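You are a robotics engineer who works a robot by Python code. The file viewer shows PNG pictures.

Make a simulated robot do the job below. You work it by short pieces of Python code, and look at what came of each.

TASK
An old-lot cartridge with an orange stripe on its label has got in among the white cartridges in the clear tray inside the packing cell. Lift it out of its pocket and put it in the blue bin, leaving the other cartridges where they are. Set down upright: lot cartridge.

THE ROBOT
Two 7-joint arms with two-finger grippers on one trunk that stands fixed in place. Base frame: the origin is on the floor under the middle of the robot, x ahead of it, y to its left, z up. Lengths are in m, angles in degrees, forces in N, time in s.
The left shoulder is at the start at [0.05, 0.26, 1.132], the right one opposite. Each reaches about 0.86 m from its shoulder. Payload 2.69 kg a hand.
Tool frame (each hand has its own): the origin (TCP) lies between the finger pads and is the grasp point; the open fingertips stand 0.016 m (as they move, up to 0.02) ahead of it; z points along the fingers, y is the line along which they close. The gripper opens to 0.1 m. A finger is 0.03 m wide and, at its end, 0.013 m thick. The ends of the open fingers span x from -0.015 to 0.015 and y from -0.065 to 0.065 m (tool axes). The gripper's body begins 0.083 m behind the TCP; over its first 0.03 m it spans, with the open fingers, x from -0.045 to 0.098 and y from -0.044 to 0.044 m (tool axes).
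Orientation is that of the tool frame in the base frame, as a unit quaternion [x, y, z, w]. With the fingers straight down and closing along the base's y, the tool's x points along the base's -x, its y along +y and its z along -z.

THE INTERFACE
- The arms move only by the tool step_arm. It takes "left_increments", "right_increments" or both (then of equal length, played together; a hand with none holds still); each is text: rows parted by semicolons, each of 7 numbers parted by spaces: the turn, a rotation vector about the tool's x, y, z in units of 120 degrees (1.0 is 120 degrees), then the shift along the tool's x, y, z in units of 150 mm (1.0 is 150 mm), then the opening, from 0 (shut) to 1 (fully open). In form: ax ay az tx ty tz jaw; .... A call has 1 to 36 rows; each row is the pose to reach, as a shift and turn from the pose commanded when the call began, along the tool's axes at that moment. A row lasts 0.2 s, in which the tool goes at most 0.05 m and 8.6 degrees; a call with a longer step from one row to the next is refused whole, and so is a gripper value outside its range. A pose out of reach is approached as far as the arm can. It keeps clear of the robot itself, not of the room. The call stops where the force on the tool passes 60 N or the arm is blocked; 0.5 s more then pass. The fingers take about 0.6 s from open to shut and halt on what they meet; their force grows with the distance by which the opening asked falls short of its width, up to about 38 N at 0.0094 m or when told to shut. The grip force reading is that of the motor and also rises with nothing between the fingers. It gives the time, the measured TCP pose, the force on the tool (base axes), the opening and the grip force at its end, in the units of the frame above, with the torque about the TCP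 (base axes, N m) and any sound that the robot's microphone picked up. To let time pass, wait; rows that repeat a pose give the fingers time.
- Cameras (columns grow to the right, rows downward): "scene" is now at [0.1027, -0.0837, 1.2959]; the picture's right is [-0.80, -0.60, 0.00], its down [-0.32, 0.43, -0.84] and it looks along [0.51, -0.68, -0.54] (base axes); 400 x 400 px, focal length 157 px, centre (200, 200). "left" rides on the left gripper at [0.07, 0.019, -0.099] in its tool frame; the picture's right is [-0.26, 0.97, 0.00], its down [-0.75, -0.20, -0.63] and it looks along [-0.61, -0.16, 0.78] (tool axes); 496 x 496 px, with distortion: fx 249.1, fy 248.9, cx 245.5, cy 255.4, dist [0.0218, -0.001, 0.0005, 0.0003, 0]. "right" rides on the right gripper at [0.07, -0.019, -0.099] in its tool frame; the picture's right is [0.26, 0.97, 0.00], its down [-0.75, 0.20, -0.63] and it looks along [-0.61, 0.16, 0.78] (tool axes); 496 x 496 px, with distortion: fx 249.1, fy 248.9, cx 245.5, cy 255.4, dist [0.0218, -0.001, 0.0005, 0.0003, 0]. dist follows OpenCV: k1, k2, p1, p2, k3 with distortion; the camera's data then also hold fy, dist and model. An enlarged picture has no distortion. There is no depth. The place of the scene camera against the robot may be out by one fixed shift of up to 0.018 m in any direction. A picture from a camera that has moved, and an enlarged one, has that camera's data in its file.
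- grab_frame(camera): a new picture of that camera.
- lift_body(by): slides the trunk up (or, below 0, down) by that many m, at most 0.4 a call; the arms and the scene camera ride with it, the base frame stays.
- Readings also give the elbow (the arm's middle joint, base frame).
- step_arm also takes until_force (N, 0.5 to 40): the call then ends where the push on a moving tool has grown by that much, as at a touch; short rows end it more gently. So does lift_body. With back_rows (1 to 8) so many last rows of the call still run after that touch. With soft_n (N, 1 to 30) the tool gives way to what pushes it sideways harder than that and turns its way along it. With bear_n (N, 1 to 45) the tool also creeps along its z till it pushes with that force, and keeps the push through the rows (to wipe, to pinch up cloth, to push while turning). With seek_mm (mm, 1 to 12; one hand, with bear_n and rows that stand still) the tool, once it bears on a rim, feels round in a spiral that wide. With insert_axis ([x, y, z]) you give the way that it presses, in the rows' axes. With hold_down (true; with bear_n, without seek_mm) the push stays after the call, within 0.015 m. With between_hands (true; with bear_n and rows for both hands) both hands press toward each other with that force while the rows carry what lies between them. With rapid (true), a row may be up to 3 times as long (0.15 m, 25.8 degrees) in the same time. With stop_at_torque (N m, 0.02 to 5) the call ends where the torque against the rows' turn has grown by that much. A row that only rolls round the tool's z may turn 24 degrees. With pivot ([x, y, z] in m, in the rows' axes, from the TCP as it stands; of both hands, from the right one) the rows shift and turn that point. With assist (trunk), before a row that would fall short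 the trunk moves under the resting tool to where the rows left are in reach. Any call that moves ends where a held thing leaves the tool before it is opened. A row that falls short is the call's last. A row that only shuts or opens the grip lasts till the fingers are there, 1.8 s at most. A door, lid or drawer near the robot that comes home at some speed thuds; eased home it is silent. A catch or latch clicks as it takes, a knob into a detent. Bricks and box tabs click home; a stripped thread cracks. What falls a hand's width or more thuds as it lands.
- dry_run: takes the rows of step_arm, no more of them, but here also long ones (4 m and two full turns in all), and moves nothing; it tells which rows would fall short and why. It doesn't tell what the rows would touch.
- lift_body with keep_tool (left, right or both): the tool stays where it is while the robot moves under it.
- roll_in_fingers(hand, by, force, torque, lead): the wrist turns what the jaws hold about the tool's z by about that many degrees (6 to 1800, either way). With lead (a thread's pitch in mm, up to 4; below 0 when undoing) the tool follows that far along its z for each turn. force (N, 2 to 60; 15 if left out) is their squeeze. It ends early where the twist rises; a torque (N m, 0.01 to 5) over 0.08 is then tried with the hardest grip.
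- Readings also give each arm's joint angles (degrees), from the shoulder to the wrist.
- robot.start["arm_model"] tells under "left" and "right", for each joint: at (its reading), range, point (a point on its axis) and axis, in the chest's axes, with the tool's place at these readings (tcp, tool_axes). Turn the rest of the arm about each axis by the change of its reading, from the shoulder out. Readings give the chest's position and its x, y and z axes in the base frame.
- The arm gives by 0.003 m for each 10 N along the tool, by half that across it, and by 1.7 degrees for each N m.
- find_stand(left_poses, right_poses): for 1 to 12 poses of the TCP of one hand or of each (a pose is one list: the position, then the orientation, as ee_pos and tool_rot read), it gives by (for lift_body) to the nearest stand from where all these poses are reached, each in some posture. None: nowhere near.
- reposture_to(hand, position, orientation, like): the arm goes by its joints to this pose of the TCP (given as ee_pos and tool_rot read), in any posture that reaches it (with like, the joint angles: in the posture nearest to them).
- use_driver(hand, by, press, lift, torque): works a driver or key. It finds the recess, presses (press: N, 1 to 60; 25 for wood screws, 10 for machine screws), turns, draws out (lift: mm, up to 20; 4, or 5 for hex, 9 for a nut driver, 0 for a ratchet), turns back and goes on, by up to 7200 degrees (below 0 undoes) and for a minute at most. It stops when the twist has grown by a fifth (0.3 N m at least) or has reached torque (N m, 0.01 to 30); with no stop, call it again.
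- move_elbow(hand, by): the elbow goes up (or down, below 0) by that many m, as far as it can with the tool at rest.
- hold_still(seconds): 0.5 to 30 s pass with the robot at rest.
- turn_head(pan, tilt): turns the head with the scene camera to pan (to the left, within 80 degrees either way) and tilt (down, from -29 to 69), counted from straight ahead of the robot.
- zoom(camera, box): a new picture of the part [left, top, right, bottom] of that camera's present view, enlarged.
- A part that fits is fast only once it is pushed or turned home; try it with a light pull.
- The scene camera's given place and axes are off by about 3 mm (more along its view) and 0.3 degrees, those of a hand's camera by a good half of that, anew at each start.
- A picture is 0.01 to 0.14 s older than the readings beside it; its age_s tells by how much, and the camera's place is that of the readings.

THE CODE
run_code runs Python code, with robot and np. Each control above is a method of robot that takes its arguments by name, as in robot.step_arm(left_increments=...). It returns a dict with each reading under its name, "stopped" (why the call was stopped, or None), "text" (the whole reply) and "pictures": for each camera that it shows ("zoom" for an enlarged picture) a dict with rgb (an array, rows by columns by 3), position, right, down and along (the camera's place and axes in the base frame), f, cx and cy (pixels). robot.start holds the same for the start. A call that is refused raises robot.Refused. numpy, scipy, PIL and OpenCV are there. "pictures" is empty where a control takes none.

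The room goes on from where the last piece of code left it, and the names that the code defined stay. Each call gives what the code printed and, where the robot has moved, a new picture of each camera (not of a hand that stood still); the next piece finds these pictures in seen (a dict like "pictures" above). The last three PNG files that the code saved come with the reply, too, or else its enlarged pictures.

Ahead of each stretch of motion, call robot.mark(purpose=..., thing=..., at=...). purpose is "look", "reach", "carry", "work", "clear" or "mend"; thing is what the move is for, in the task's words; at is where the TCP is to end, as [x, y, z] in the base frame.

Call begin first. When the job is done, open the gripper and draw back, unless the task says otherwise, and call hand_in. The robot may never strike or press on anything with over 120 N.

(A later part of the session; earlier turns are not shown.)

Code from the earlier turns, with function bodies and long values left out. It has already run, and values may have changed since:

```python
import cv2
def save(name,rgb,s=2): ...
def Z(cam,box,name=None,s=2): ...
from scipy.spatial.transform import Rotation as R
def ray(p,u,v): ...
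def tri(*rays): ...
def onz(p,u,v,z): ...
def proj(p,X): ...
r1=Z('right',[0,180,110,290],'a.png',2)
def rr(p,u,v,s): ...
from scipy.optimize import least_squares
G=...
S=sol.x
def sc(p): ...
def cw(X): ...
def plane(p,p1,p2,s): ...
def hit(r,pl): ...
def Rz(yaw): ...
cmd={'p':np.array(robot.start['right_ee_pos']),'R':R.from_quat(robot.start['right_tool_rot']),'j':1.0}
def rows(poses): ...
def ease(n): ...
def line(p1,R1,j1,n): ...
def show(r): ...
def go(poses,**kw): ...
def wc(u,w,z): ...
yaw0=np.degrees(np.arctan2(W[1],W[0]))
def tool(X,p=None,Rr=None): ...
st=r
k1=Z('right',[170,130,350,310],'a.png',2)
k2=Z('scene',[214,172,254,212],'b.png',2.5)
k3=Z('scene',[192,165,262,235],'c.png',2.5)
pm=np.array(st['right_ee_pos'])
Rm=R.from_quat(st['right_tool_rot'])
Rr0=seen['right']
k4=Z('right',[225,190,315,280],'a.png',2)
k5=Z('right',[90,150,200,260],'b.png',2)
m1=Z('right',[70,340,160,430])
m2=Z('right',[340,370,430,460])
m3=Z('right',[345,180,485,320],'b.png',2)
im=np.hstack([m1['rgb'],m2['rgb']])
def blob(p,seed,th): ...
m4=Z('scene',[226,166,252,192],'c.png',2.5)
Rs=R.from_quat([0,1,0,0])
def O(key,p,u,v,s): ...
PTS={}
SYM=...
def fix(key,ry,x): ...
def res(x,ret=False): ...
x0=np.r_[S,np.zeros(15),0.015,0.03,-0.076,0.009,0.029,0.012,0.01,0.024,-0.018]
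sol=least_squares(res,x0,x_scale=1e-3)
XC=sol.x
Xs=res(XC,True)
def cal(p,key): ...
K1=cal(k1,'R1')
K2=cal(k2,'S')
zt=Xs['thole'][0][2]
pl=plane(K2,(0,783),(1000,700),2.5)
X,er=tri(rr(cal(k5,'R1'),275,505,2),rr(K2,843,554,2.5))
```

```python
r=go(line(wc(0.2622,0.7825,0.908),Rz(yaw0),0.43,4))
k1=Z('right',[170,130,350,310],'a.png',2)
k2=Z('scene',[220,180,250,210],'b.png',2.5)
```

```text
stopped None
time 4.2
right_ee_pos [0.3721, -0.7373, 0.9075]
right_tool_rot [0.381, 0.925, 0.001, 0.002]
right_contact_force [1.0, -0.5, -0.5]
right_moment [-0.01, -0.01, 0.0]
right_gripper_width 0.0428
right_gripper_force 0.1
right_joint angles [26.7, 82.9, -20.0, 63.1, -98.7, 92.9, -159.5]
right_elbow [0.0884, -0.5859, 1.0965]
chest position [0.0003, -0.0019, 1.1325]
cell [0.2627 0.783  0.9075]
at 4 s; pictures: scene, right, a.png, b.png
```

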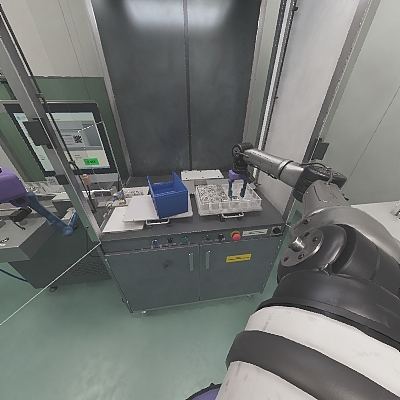

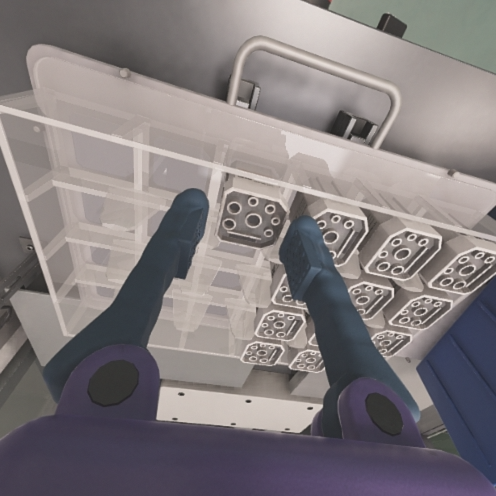

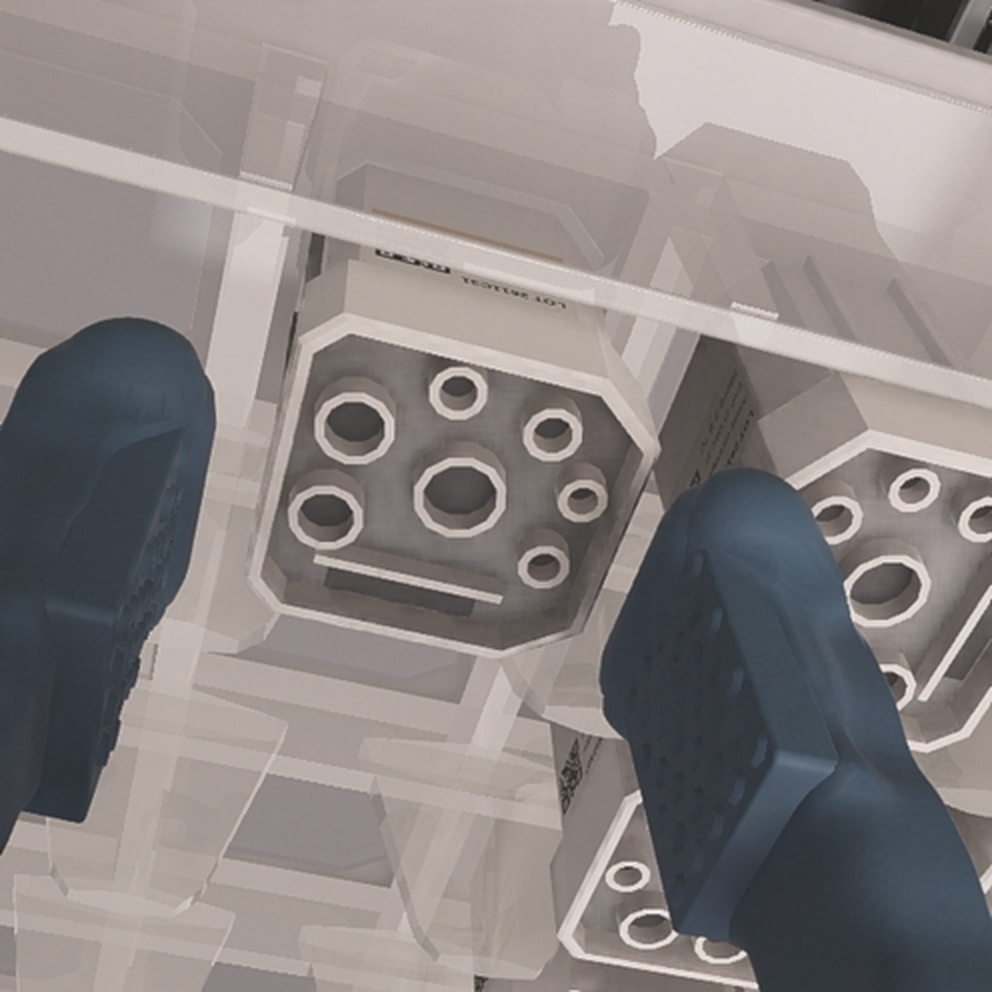

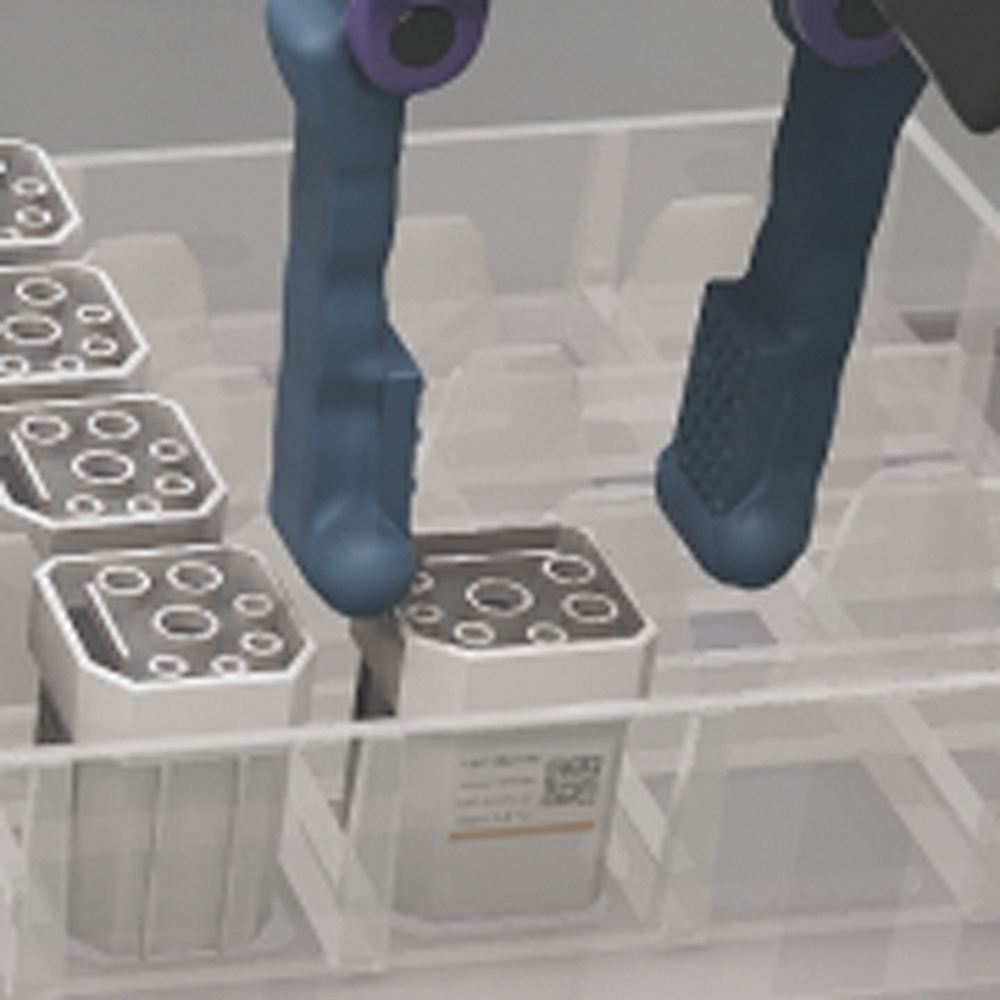

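```python
pm2=np.array(r['right_ee_pos']);Rm2=R.from_quat(r['right_tool_rot'])
K1=cal(k1,Rm2);K2=cal(k2,'S')
for n,q in dict(tRF=(299,336),tRB=(247,575),tLB=(580,633),tLF=(659,446),nFR=(868,430),hole=(460,497)).items():
    X=onz(K1,q[0]/2,q[1]/2,zt);print(n,cw(X),tool(X,pm2,Rm2))
pl=(pm2+Rm2.apply([0.009,0,0]),Rm2.apply([1,0,0]))
for q in [(361,560),(417,562),(360,617),(752,533),(810,530)]:
    X=hit(rr(K2,*q,2.5),pl);print(q,cw(X),tool(X,pm2,Rm2))
for q in [(140,390),(754,530)]:
    X=hit(rr(K1,*q,2),pl);print(q,cw(X),tool(X,pm2,Rm2))
```

```text
tRF [0.2783 0.768  0.8829] [ 0.015  -0.0158  0.0245]
tRB [0.2782 0.7966 0.8829] [-0.0136 -0.0156  0.0245]
tLB [0.2407 0.7947 0.8829] [-0.0116  0.0219  0.0247]
tLF [0.2407 0.7703 0.8829] [0.0128 0.0218 0.0246]
nFR [0.2211 0.7632 0.8829] [0.0199 0.0414 0.0246]
hole [0.2585 0.7812 0.8829] [0.0018 0.004  0.0246]
(361, 560) [0.2334 0.7741 0.8957] [0.009  0.0292 0.0119]
(417, 562) [0.242  0.7741 0.8946] [0.009  0.0206 0.013 ]
(360, 617) [0.2343 0.7741 0.8857] [0.009  0.0282 0.0218]
(752, 533) [0.2935 0.774  0.8952] [ 0.009  -0.0309  0.0122]
(810, 530) [0.3026 0.774  0.8949] [ 0.009  -0.04    0.0124]
(140, 390) [0.2918 0.774  0.8895] [ 0.009  -0.0292  0.0178]
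(754, 530) [0.2298 0.7741 0.8885] [0.009  0.0328 0.0191]
at 4 s; pictures: none, as the robot has not moved
```

```python
r=go(line(wc(0.2622,0.7822,0.8825),Rz(yaw0),0.43,7),until_force=7)
k1=Z('right',[170,130,350,310],'a.png',2)
k2=Z('scene',[220,180,250,210],'b.png',2.5)
```

```text
stopped stopped in row 5 (right hand): the force on the tool changed by as much as was asked; the commanded pose now lies on the row's line, as far along as the tool got
time 5.8
right_ee_pos [0.3724, -0.7353, 0.8993]
right_tool_rot [0.381, 0.925, 0.002, 0.004]
right_contact_force [0.6, 0.2, 2.2]
right_moment [0.01, -0.04, 0.0]
right_gripper_width 0.0428
right_gripper_force 0.0
right_joint angles [25.5, 82.8, -20.4, 62.9, -98.0, 91.4, -159.5]
right_elbow [0.0891, -0.5855, 1.0947]
chest position [0.0001, -0.0016, 1.1324]
cell [0.261  0.7818 0.8993]
at 6 s; pictures: scene, right, a.png, b.png
```

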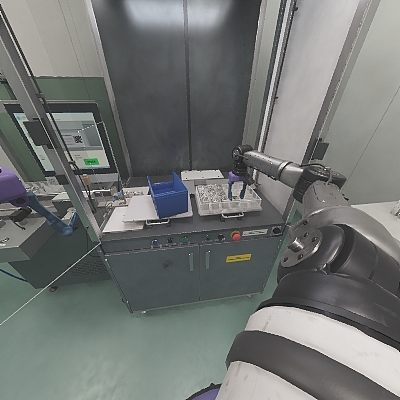

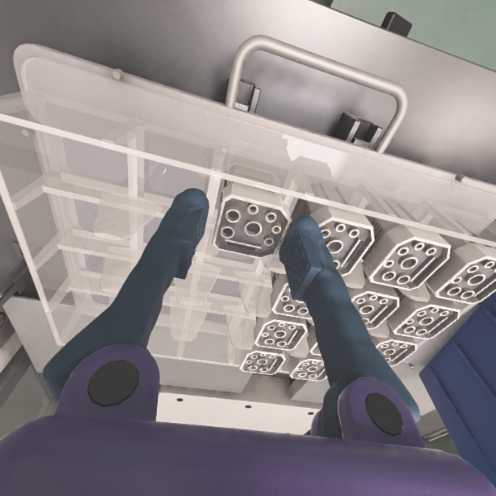

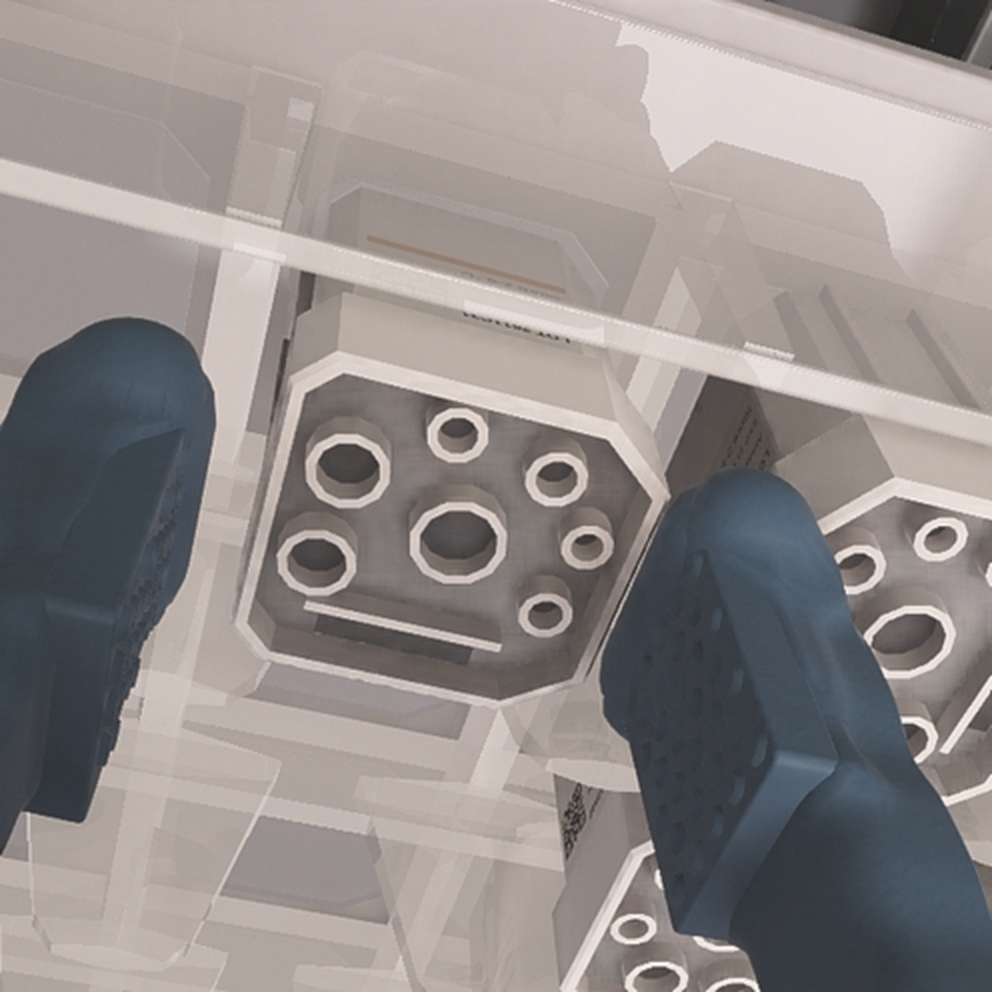

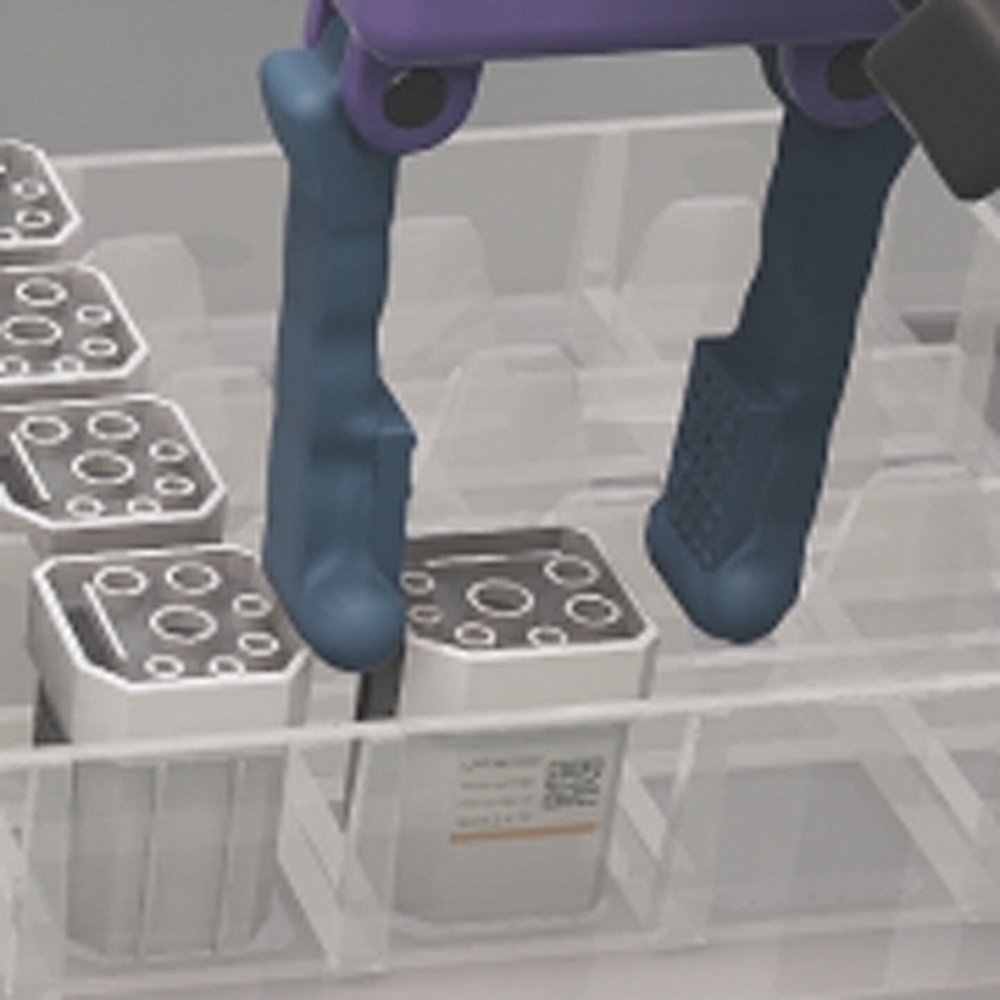

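```python
p=cmd['p'].copy()
P=[(p+wc(du,0,dz),Rz(yaw0),0.43) for du,dz in [(0.0014,0),(0.0024,-0.0003),(0.0024,-0.002),(0.0024,-0.005),(0.0024,-0.009),(0.0024,-0.013),(0.0024,-0.016),(0.0024,-0.017)]]
r=go(P,until_force=7)
k1=Z('right',[170,130,350,310],'a.png',2)
k2=Z('scene',[220,180,250,210],'b.png',2.5)
```

```text
stopped stopped in row 6 (right hand): the force on the tool changed by as much as was asked; the commanded pose now lies on the row's line, as far along as the tool got
time 7.4
right_ee_pos [0.3724, -0.7371, 0.8958]
right_tool_rot [0.381, 0.925, 0.002, 0.003]
right_contact_force [0.2, 0.2, 0.4]
right_moment [0.04, 0.0, -0.01]
right_gripper_width 0.0428
right_gripper_force 0.1
right_joint angles [25.4, 82.7, -20.6, 62.6, -98.0, 91.2, -159.8]
right_elbow [0.0891, -0.5855, 1.0947]
chest position [0.0002, -0.0017, 1.1324]
cell [0.2623 0.7831 0.8958]
at 7 s; pictures: scene, a.png, b.png
```

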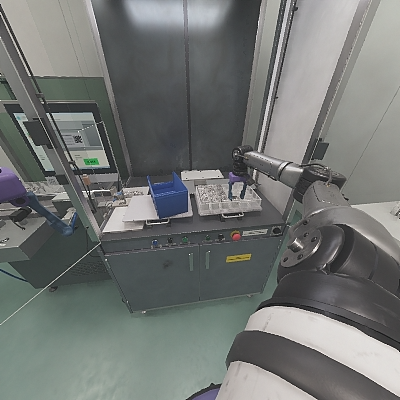

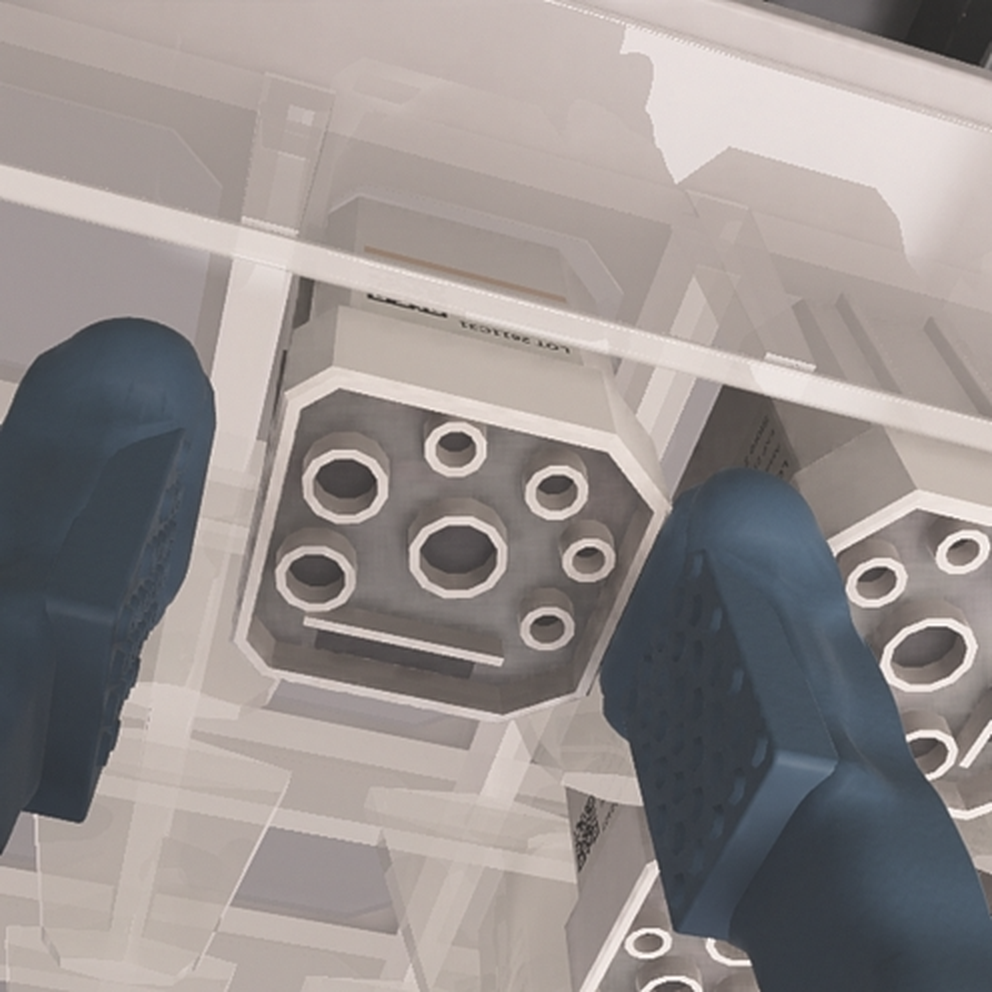

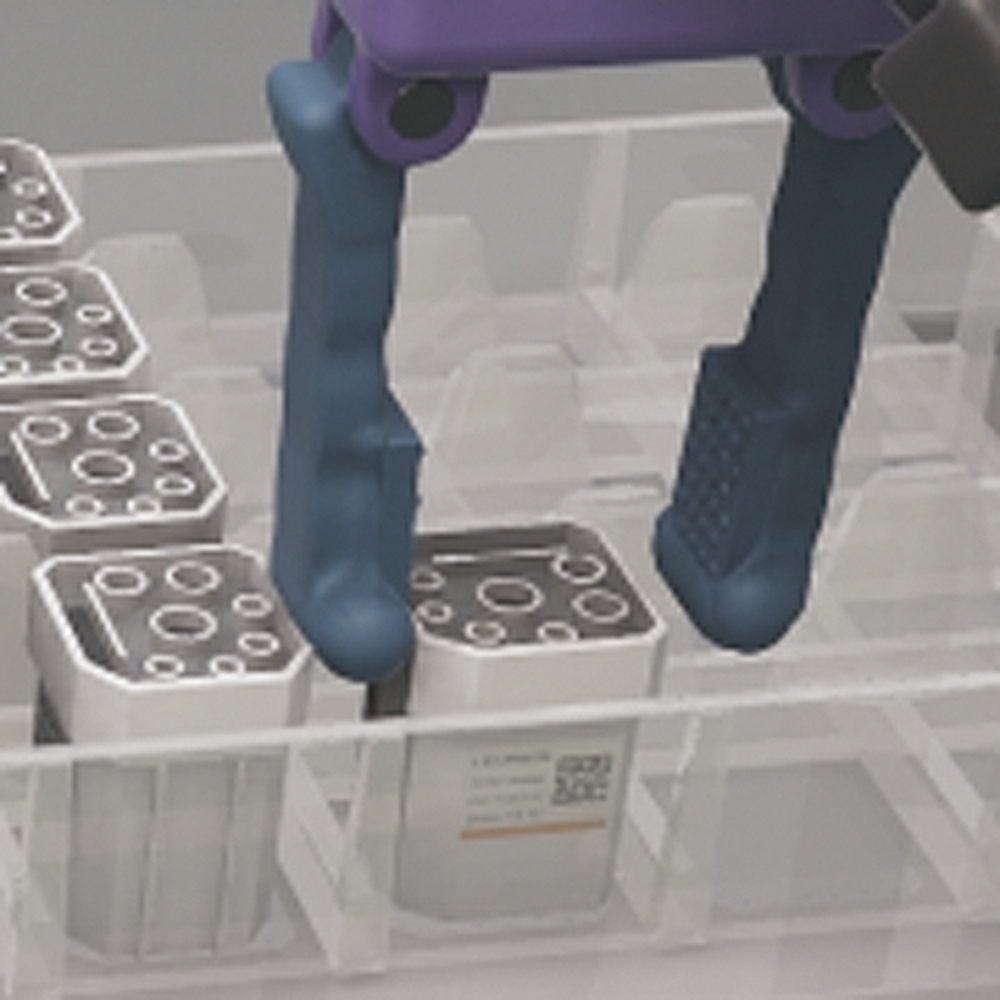

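```python
print(r['text'])
pm3=np.array(r['right_ee_pos']);Rm3=R.from_quat(r['right_tool_rot'])
K1=cal(k1,Rm3)
for n,q in dict(tRF=(284,391),tRB=(232,640),tLB=(586,697),tLF=(671,510),nFR=(918,490),hole=(458,556)).items():
    X=onz(K1,q[0]/2,q[1]/2,zt);print(n,cw(X),tool(X,pm3,Rm3))
X,er=tri(rr(cal(k4,'R1'),377,532,2),rr(K1,565,777,2));print('post end',cw(X),er)
for z in (0.872,0.876,0.88):
    print(z,[cw(onz(cal(k4,'R1'),q[0]/2,q[1]/2,z)) for q in [(380,522),(515,522),(495,580),(630,545)]])
n1=Z('right',[255,180,345,300],'a.png',2)
n2=Z('right',[150,160,250,290],'b.png',2)
n3=Z('right',[40,110,180,250],'c.png',2)
```

```text
time: 7.4
left_ee_pos: [0.4404, -0.0604, 1.0973]
left_tool_rot: [0.0, 1.0, 0.0, 0.0]
left_contact_force: [0.6, -0.3, -0.2]
left_moment: [-0.03, 0.0, 0.02]
left_gripper_width: 0.1003
left_gripper_force: 0.1
left_joint angles: [111.7, 0.9, -87.4, 76.9, -69.3, 97.4, -102.0]
left_elbow: [0.3556, 0.2455, 1.2544]
right_ee_pos: [0.3724, -0.7371, 0.8958]
right_tool_rot: [0.381, 0.925, 0.002, 0.003]
right_contact_force: [0.2, 0.2, 0.4]
right_moment: [0.04, 0.0, -0.01]
right_gripper_width: 0.0428
right_gripper_force: 0.1
right_joint angles: [25.4, 82.7, -20.6, 62.6, -98.0, 91.2, -159.8]
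right_elbow: [0.0891, -0.5855, 1.0947]
right joints allow a turn about the tool's z of: [330.0, -10.0]
trunk travel left (down, up): [-0.19, 0.133]
chest position: [0.0002, -0.0017, 1.1324]
chest axes: [[1.0, 0.0, 0.0001], [0.0, 1.0, -0.0002], [-0.0001, 0.0002, 1.0]]
head pan, tilt: [-53.2, 32.4]
stopped in row 6 (right hand): the force on the tool changed by as much as was asked; the commanded pose now lies on the row's line, as far along as the tool got
tRF [0.2801 0.7688 0.8829] [ 0.0143 -0.0179  0.0127]
tRB [0.2797 0.7974 0.8829] [-0.0143 -0.0175  0.0128]
tLB [0.2425 0.7952 0.8829] [-0.0121  0.0198  0.013 ]
tLF [0.2423 0.7715 0.8829] [0.0117 0.0199 0.0129]
nFR [0.2208 0.7635 0.8829] [0.0197 0.0414 0.013 ]
hole [0.2603 0.7816 0.8829] [0.0015 0.0019 0.0129]
post end [0.241  0.807  0.8827] [0.0002, 0.0002]
0.872 [array([0.2386, 0.8132, 0.872 ]), array([0.2295, 0.8108, 0.872 ]), array([0.2293, 0.8158, 0.872 ]), array([0.2211, 0.8105, 0.872 ])]
0.876 [array([0.2395, 0.8106, 0.876 ]), array([0.2307, 0.8083, 0.876 ]), array([0.2305, 0.8132, 0.876 ]), array([0.2226, 0.808 , 0.876 ])]
0.88 [array([0.2405, 0.808 , 0.88  ]), array([0.232 , 0.8057, 0.88  ]), array([0.2317, 0.8105, 0.88  ]), array([0.224 , 0.8055, 0.88  ])]
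at 7 s; pictures: a.png, b.png, c.png
```

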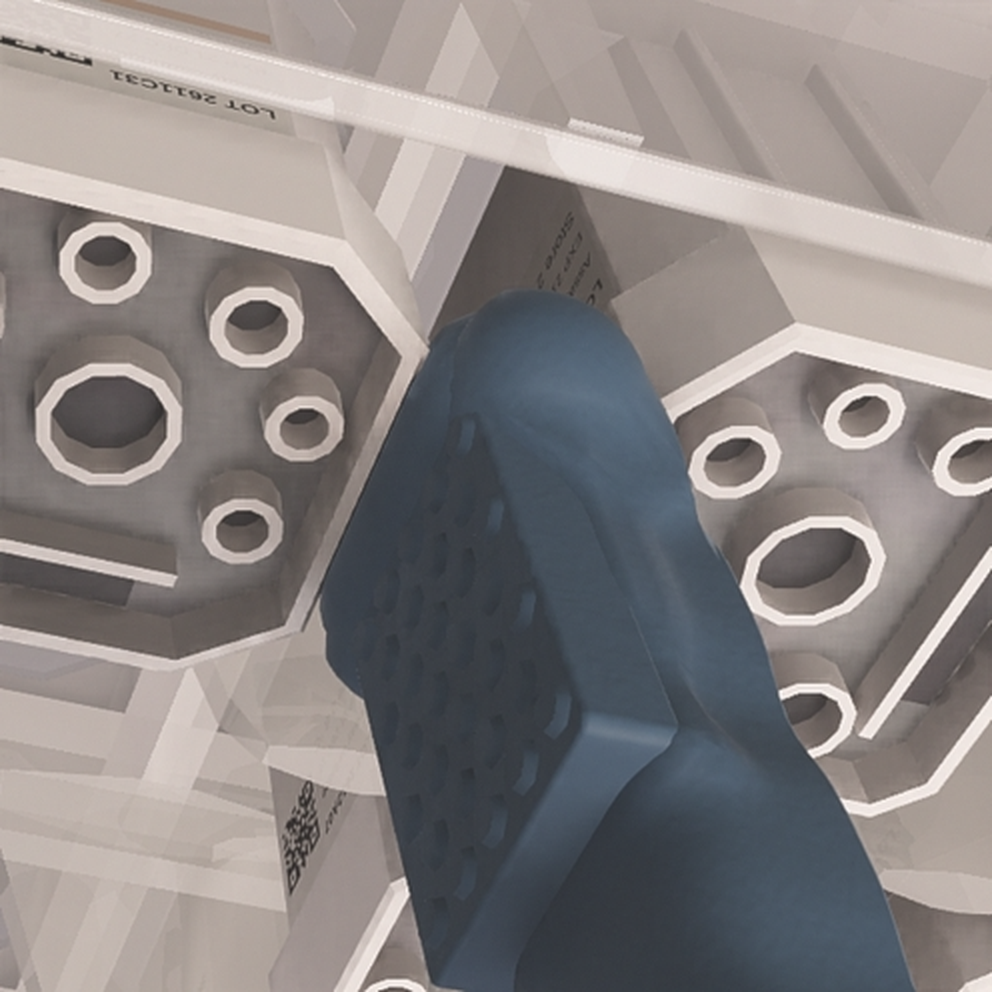

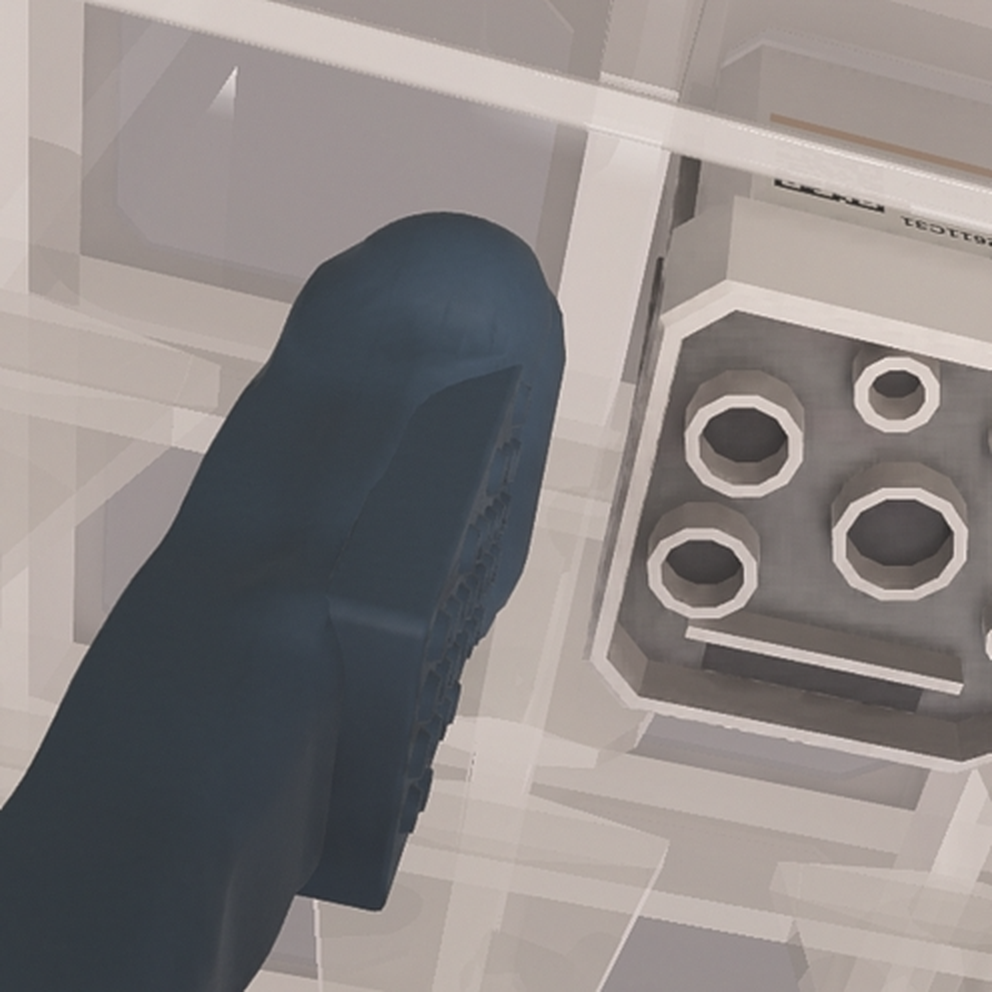

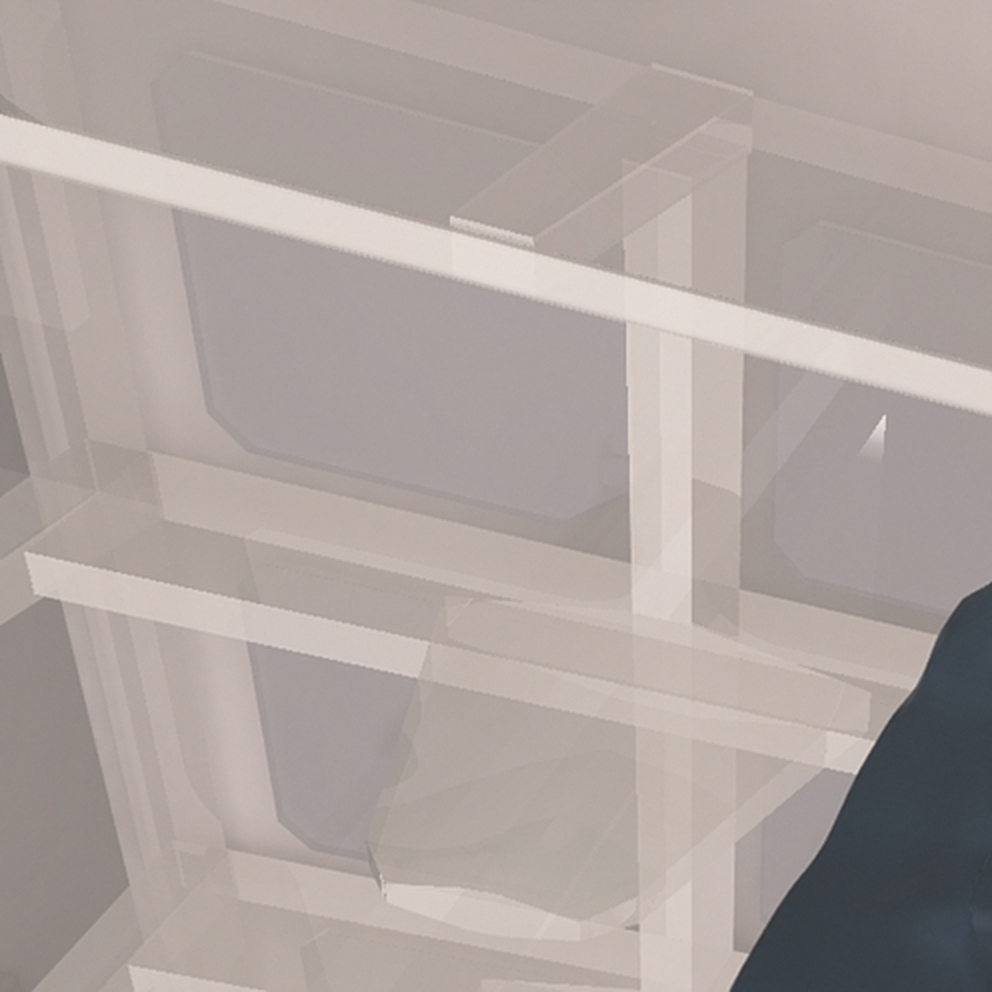

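```python
p=cmd['p'].copy()
P=[(p+wc(0,dw,dz),Rz(yaw0),0.43) for dw,dz in [(-0.0007,-0.0015),(-0.001,-0.003),(-0.001,-0.003)]]
r=go(P)
print(r['text'][-400:])
print('F',cw(np.array(r['right_contact_force'])),'M',cw(np.array(r['right_moment'])))
k1=Z('right',[170,130,350,310],'a.png',2)
k2=Z('scene',[220,180,250,210],'b.png',2.5)
```

```text
stopped None
time 8.2
right_ee_pos [0.3703, -0.7368, 0.8923]
right_tool_rot [0.381, 0.925, 0.001, 0.002]
right_contact_force [0.1, 0.1, 0.6]
right_moment [-0.01, 0.0, 0.03]
right_gripper_width 0.0428
right_gripper_force 0.0
right_joint angles [24.4, 83.1, -20.7, 63.1, -97.2, 90.4, -159.5]
right_elbow [0.0853, -0.5874, 1.0982]
chest position [0.0003, -0.0019, 1.1325]
cell [0.2636 0.7814 0.8923]
ht_gripper_width: 0.0428
right_gripper_force: 0.0
right_joint angles: [24.4, 83.1, -20.7, 63.1, -97.2, 90.4, -159.5]
right_elbow: [0.0853, -0.5874, 1.0982]
right joints allow a turn about the tool's z of: [330.0, -10.0]
trunk travel left (down, up): [-0.19, 0.133]
chest position: [0.0003, -0.0019, 1.1325]
chest axes: [[1.0, 0.0, 0.0], [0.0, 1.0, 0.0], [0.0, 0.0, 1.0]]
head pan, tilt: [-53.2, 32.4]
F [-0.1414  0.0008  0.6   ] M [ 0.007  -0.0071  0.03  ]
at 8 s; pictures: scene, a.png, b.png
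```

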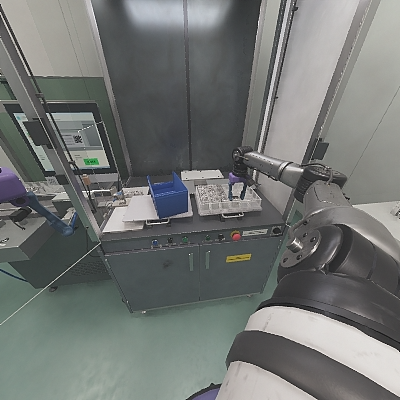

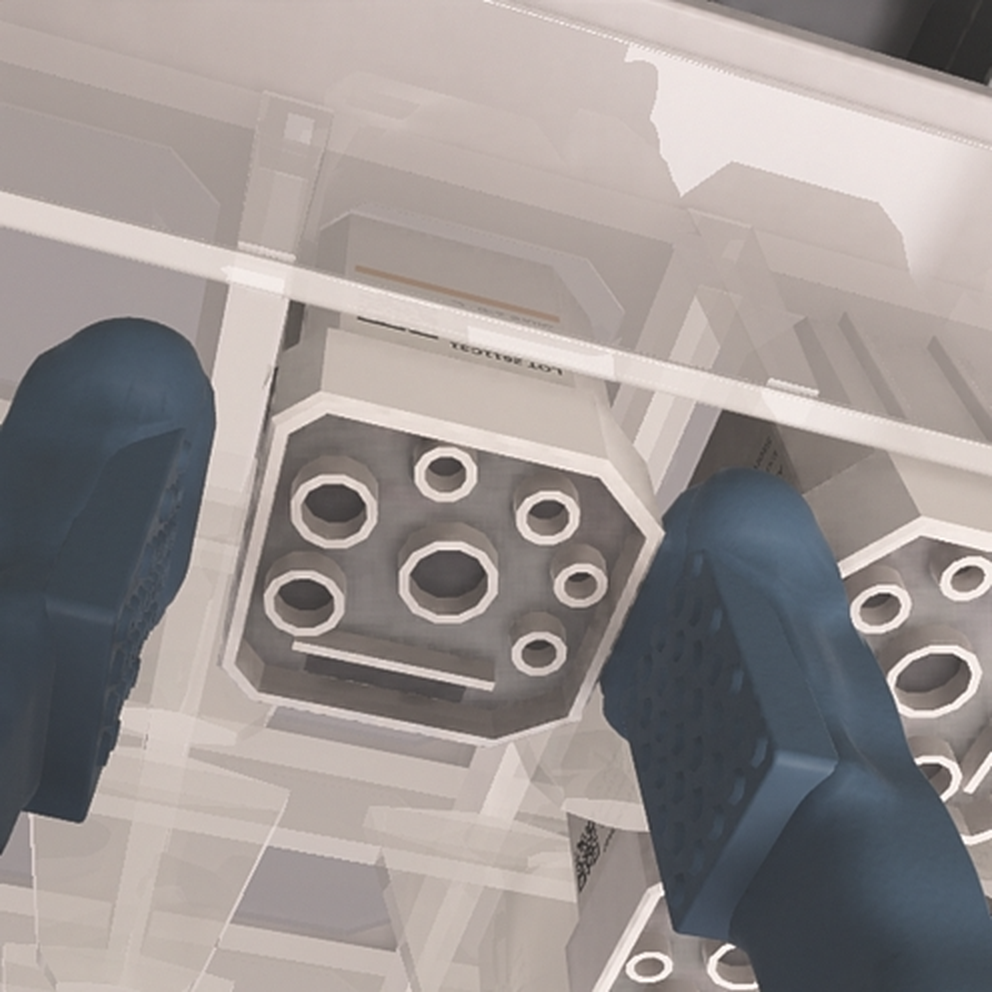

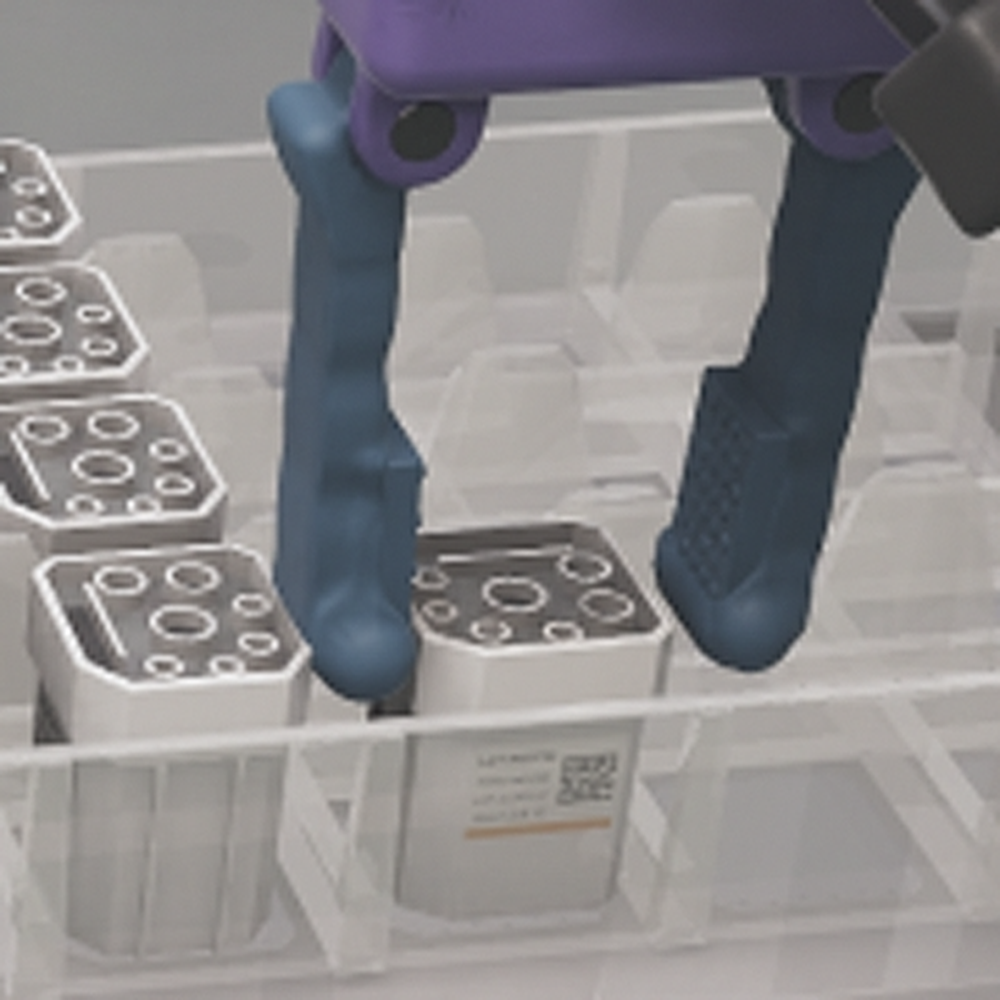

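```python
p=cmd['p'].copy()
r=go(line(p+wc(0,0,-0.009),Rz(yaw0),0.43,3),until_force=10)
if not r['stopped']:
    p=cmd['p'].copy()
    r=go([(p+wc(-0.001,0,0),Rz(yaw0),0.36),(p+wc(-0.001,0,0),Rz(yaw0),0.31)])
k1=Z('right',[170,130,350,310],'a.png',2)
k2=Z('scene',[220,180,250,210],'b.png',2.5)
```

```text
stopped None
time 9.1
right_ee_pos [0.3697, -0.7368, 0.8841]
right_tool_rot [0.381, 0.925, 0.001, 0.002]
right_contact_force [-0.2, 0.7, 0.3]
right_moment [0.0, -0.04, 0.01]
right_gripper_width 0.0428
right_gripper_force 0.1
right_joint angles [23.7, 82.8, -21.0, 62.8, -97.0, 89.2, -159.6]
right_elbow [0.0859, -0.5867, 1.0924]
chest position [0.0003, -0.0019, 1.1325]
cell [0.264  0.7809 0.8841]
stopped None
time 10.2
right_ee_pos [0.3718, -0.735, 0.8836]
right_tool_rot [0.381, 0.925, 0.001, 0.002]
right_contact_force [-1.0, -0.7, 0.5]
right_moment [0.0, -0.01, 0.0]
right_gripper_width 0.0379
right_gripper_force 22.1
right_joint angles [23.9, 82.6, -21.0, 62.8, -97.3, 89.4, -159.5]
right_elbow [0.0885, -0.5851, 1.0958]
chest position [0.0003, -0.0019, 1.1325]
cell [0.2612 0.7812 0.8836]
at 10 s; pictures: scene, right, a.png, b.png
```

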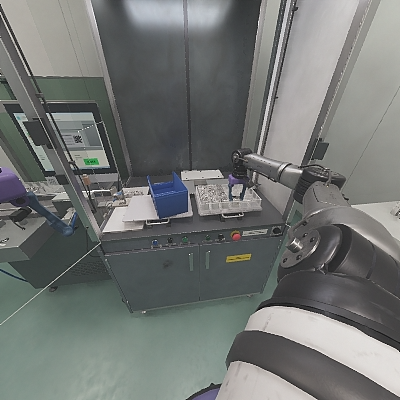

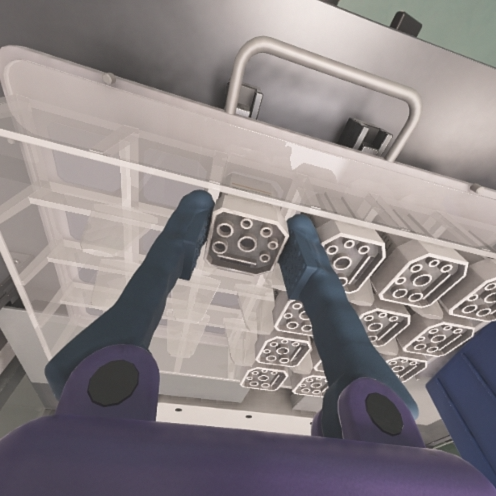

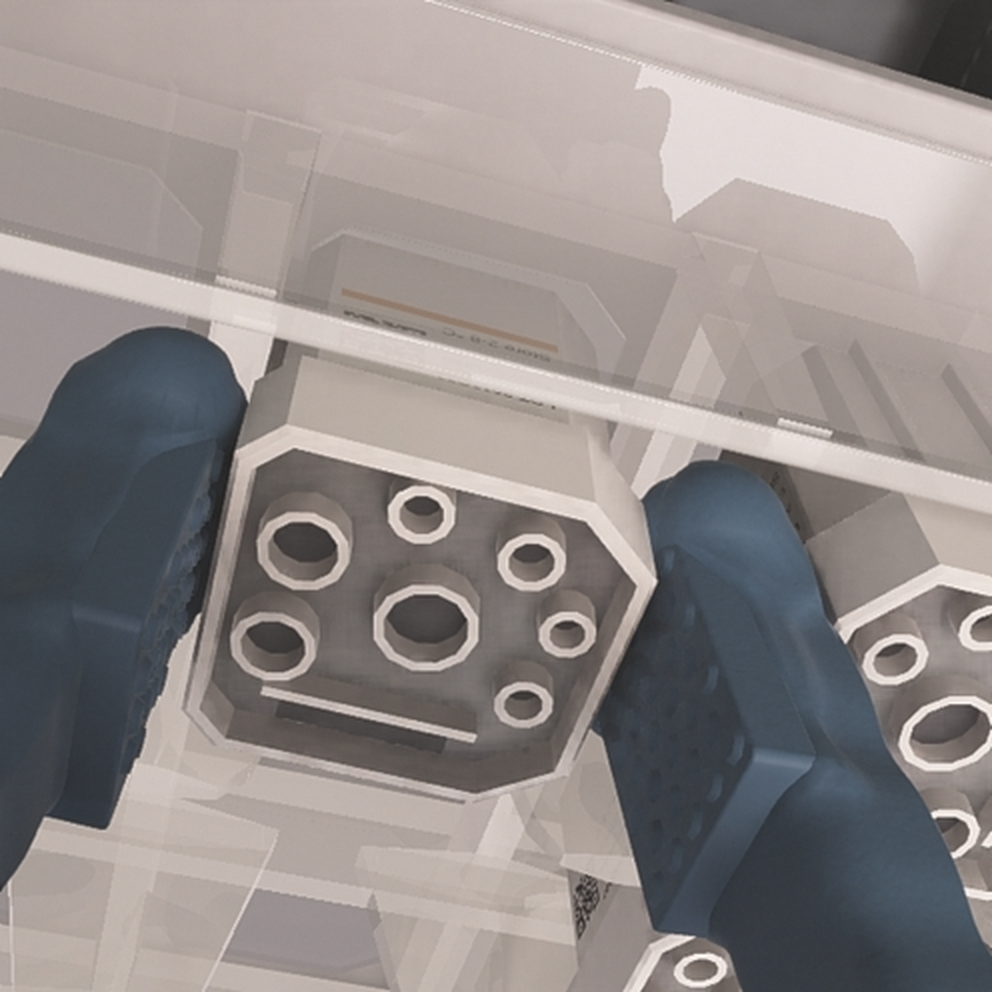

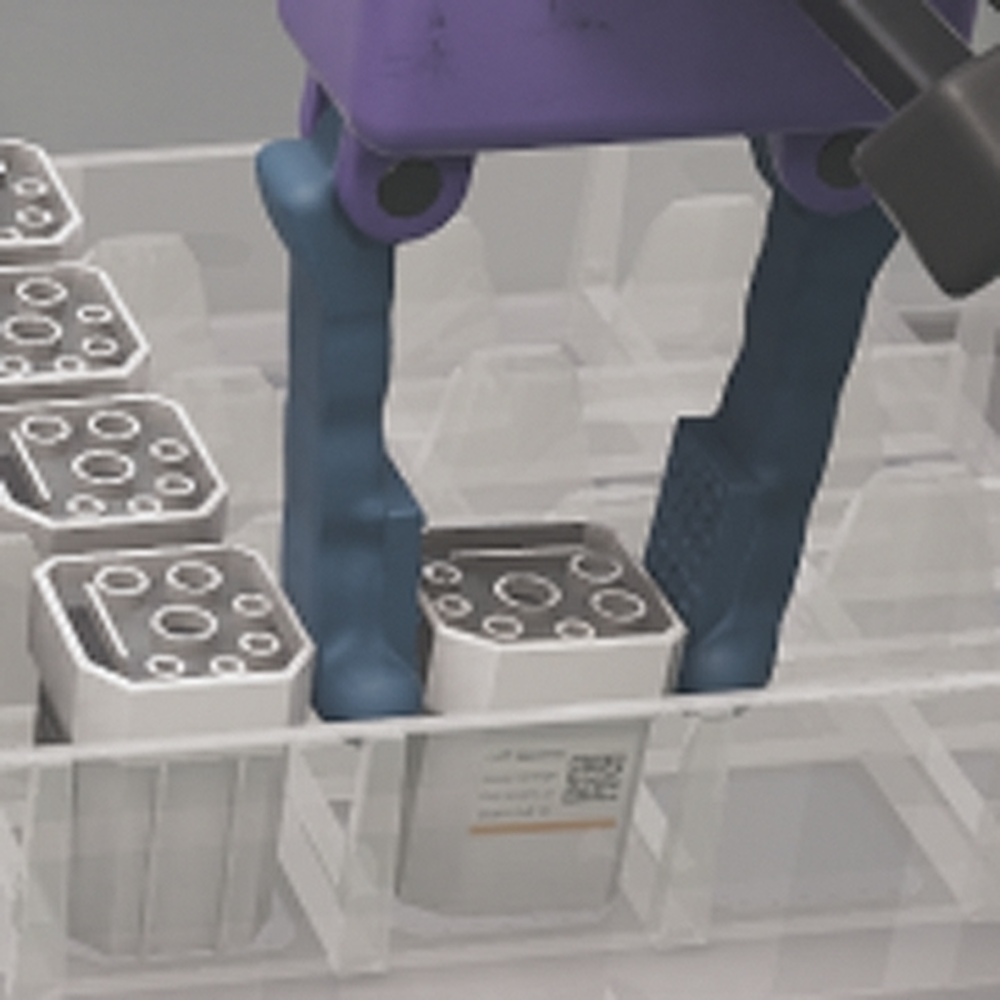

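```python
NLc,NRc,FRc,FLc=[Xs[k][0]*[1,1,0] for k in ('binNL','binNR','binFR','binFL')]
bx=FRc+FLc-NLc-NRc;bx/=np.linalg.norm(bx);B=(NLc+NRc)/2+bx*0.048;ywb=np.degrees(np.arctan2(bx[1],bx[0]));print(B,ywb)
robot.mark(purpose='carry',thing='old-lot cartridge into the blue bin',at=[float(B[0]),float(B[1]),0.885])
p=cmd['p'].copy()
P=[(p+wc(du,0,dz),Rz(yaw0),0.31) for du,dz in [(0.0003,0.003),(0.0008,0.010),(0.001,0.021),(0.001,0.036),(0.001,0.053),(0.001,0.066),(0.001,0.072)]]
r=go(P)
k1=Z('right',[170,130,350,310],'a.png',2)
k3=Z('scene',[192,160,262,230],'c.png',2.5)
```

```text
[ 0.6085 -0.5186  0.    ] -29.50237337465624
stopped None
time 12.1
right_ee_pos [0.3713, -0.7377, 0.9567]
right_tool_rot [0.381, 0.925, 0.001, 0.002]
right_contact_force [0.3, 0.0, -0.8]
right_moment [-0.01, 0.02, -0.02]
right_gripper_width 0.0379
right_gripper_force 22.0
right_joint angles [35.2, 82.5, -19.2, 62.8, -102.9, 101.2, -160.2]
right_elbow [0.0941, -0.5853, 1.1009]
chest position [0.0003, -0.0019, 1.1325]
cell [0.2635 0.7827 0.9567]
at 12 s; pictures: scene, right, a.png, c.png
```

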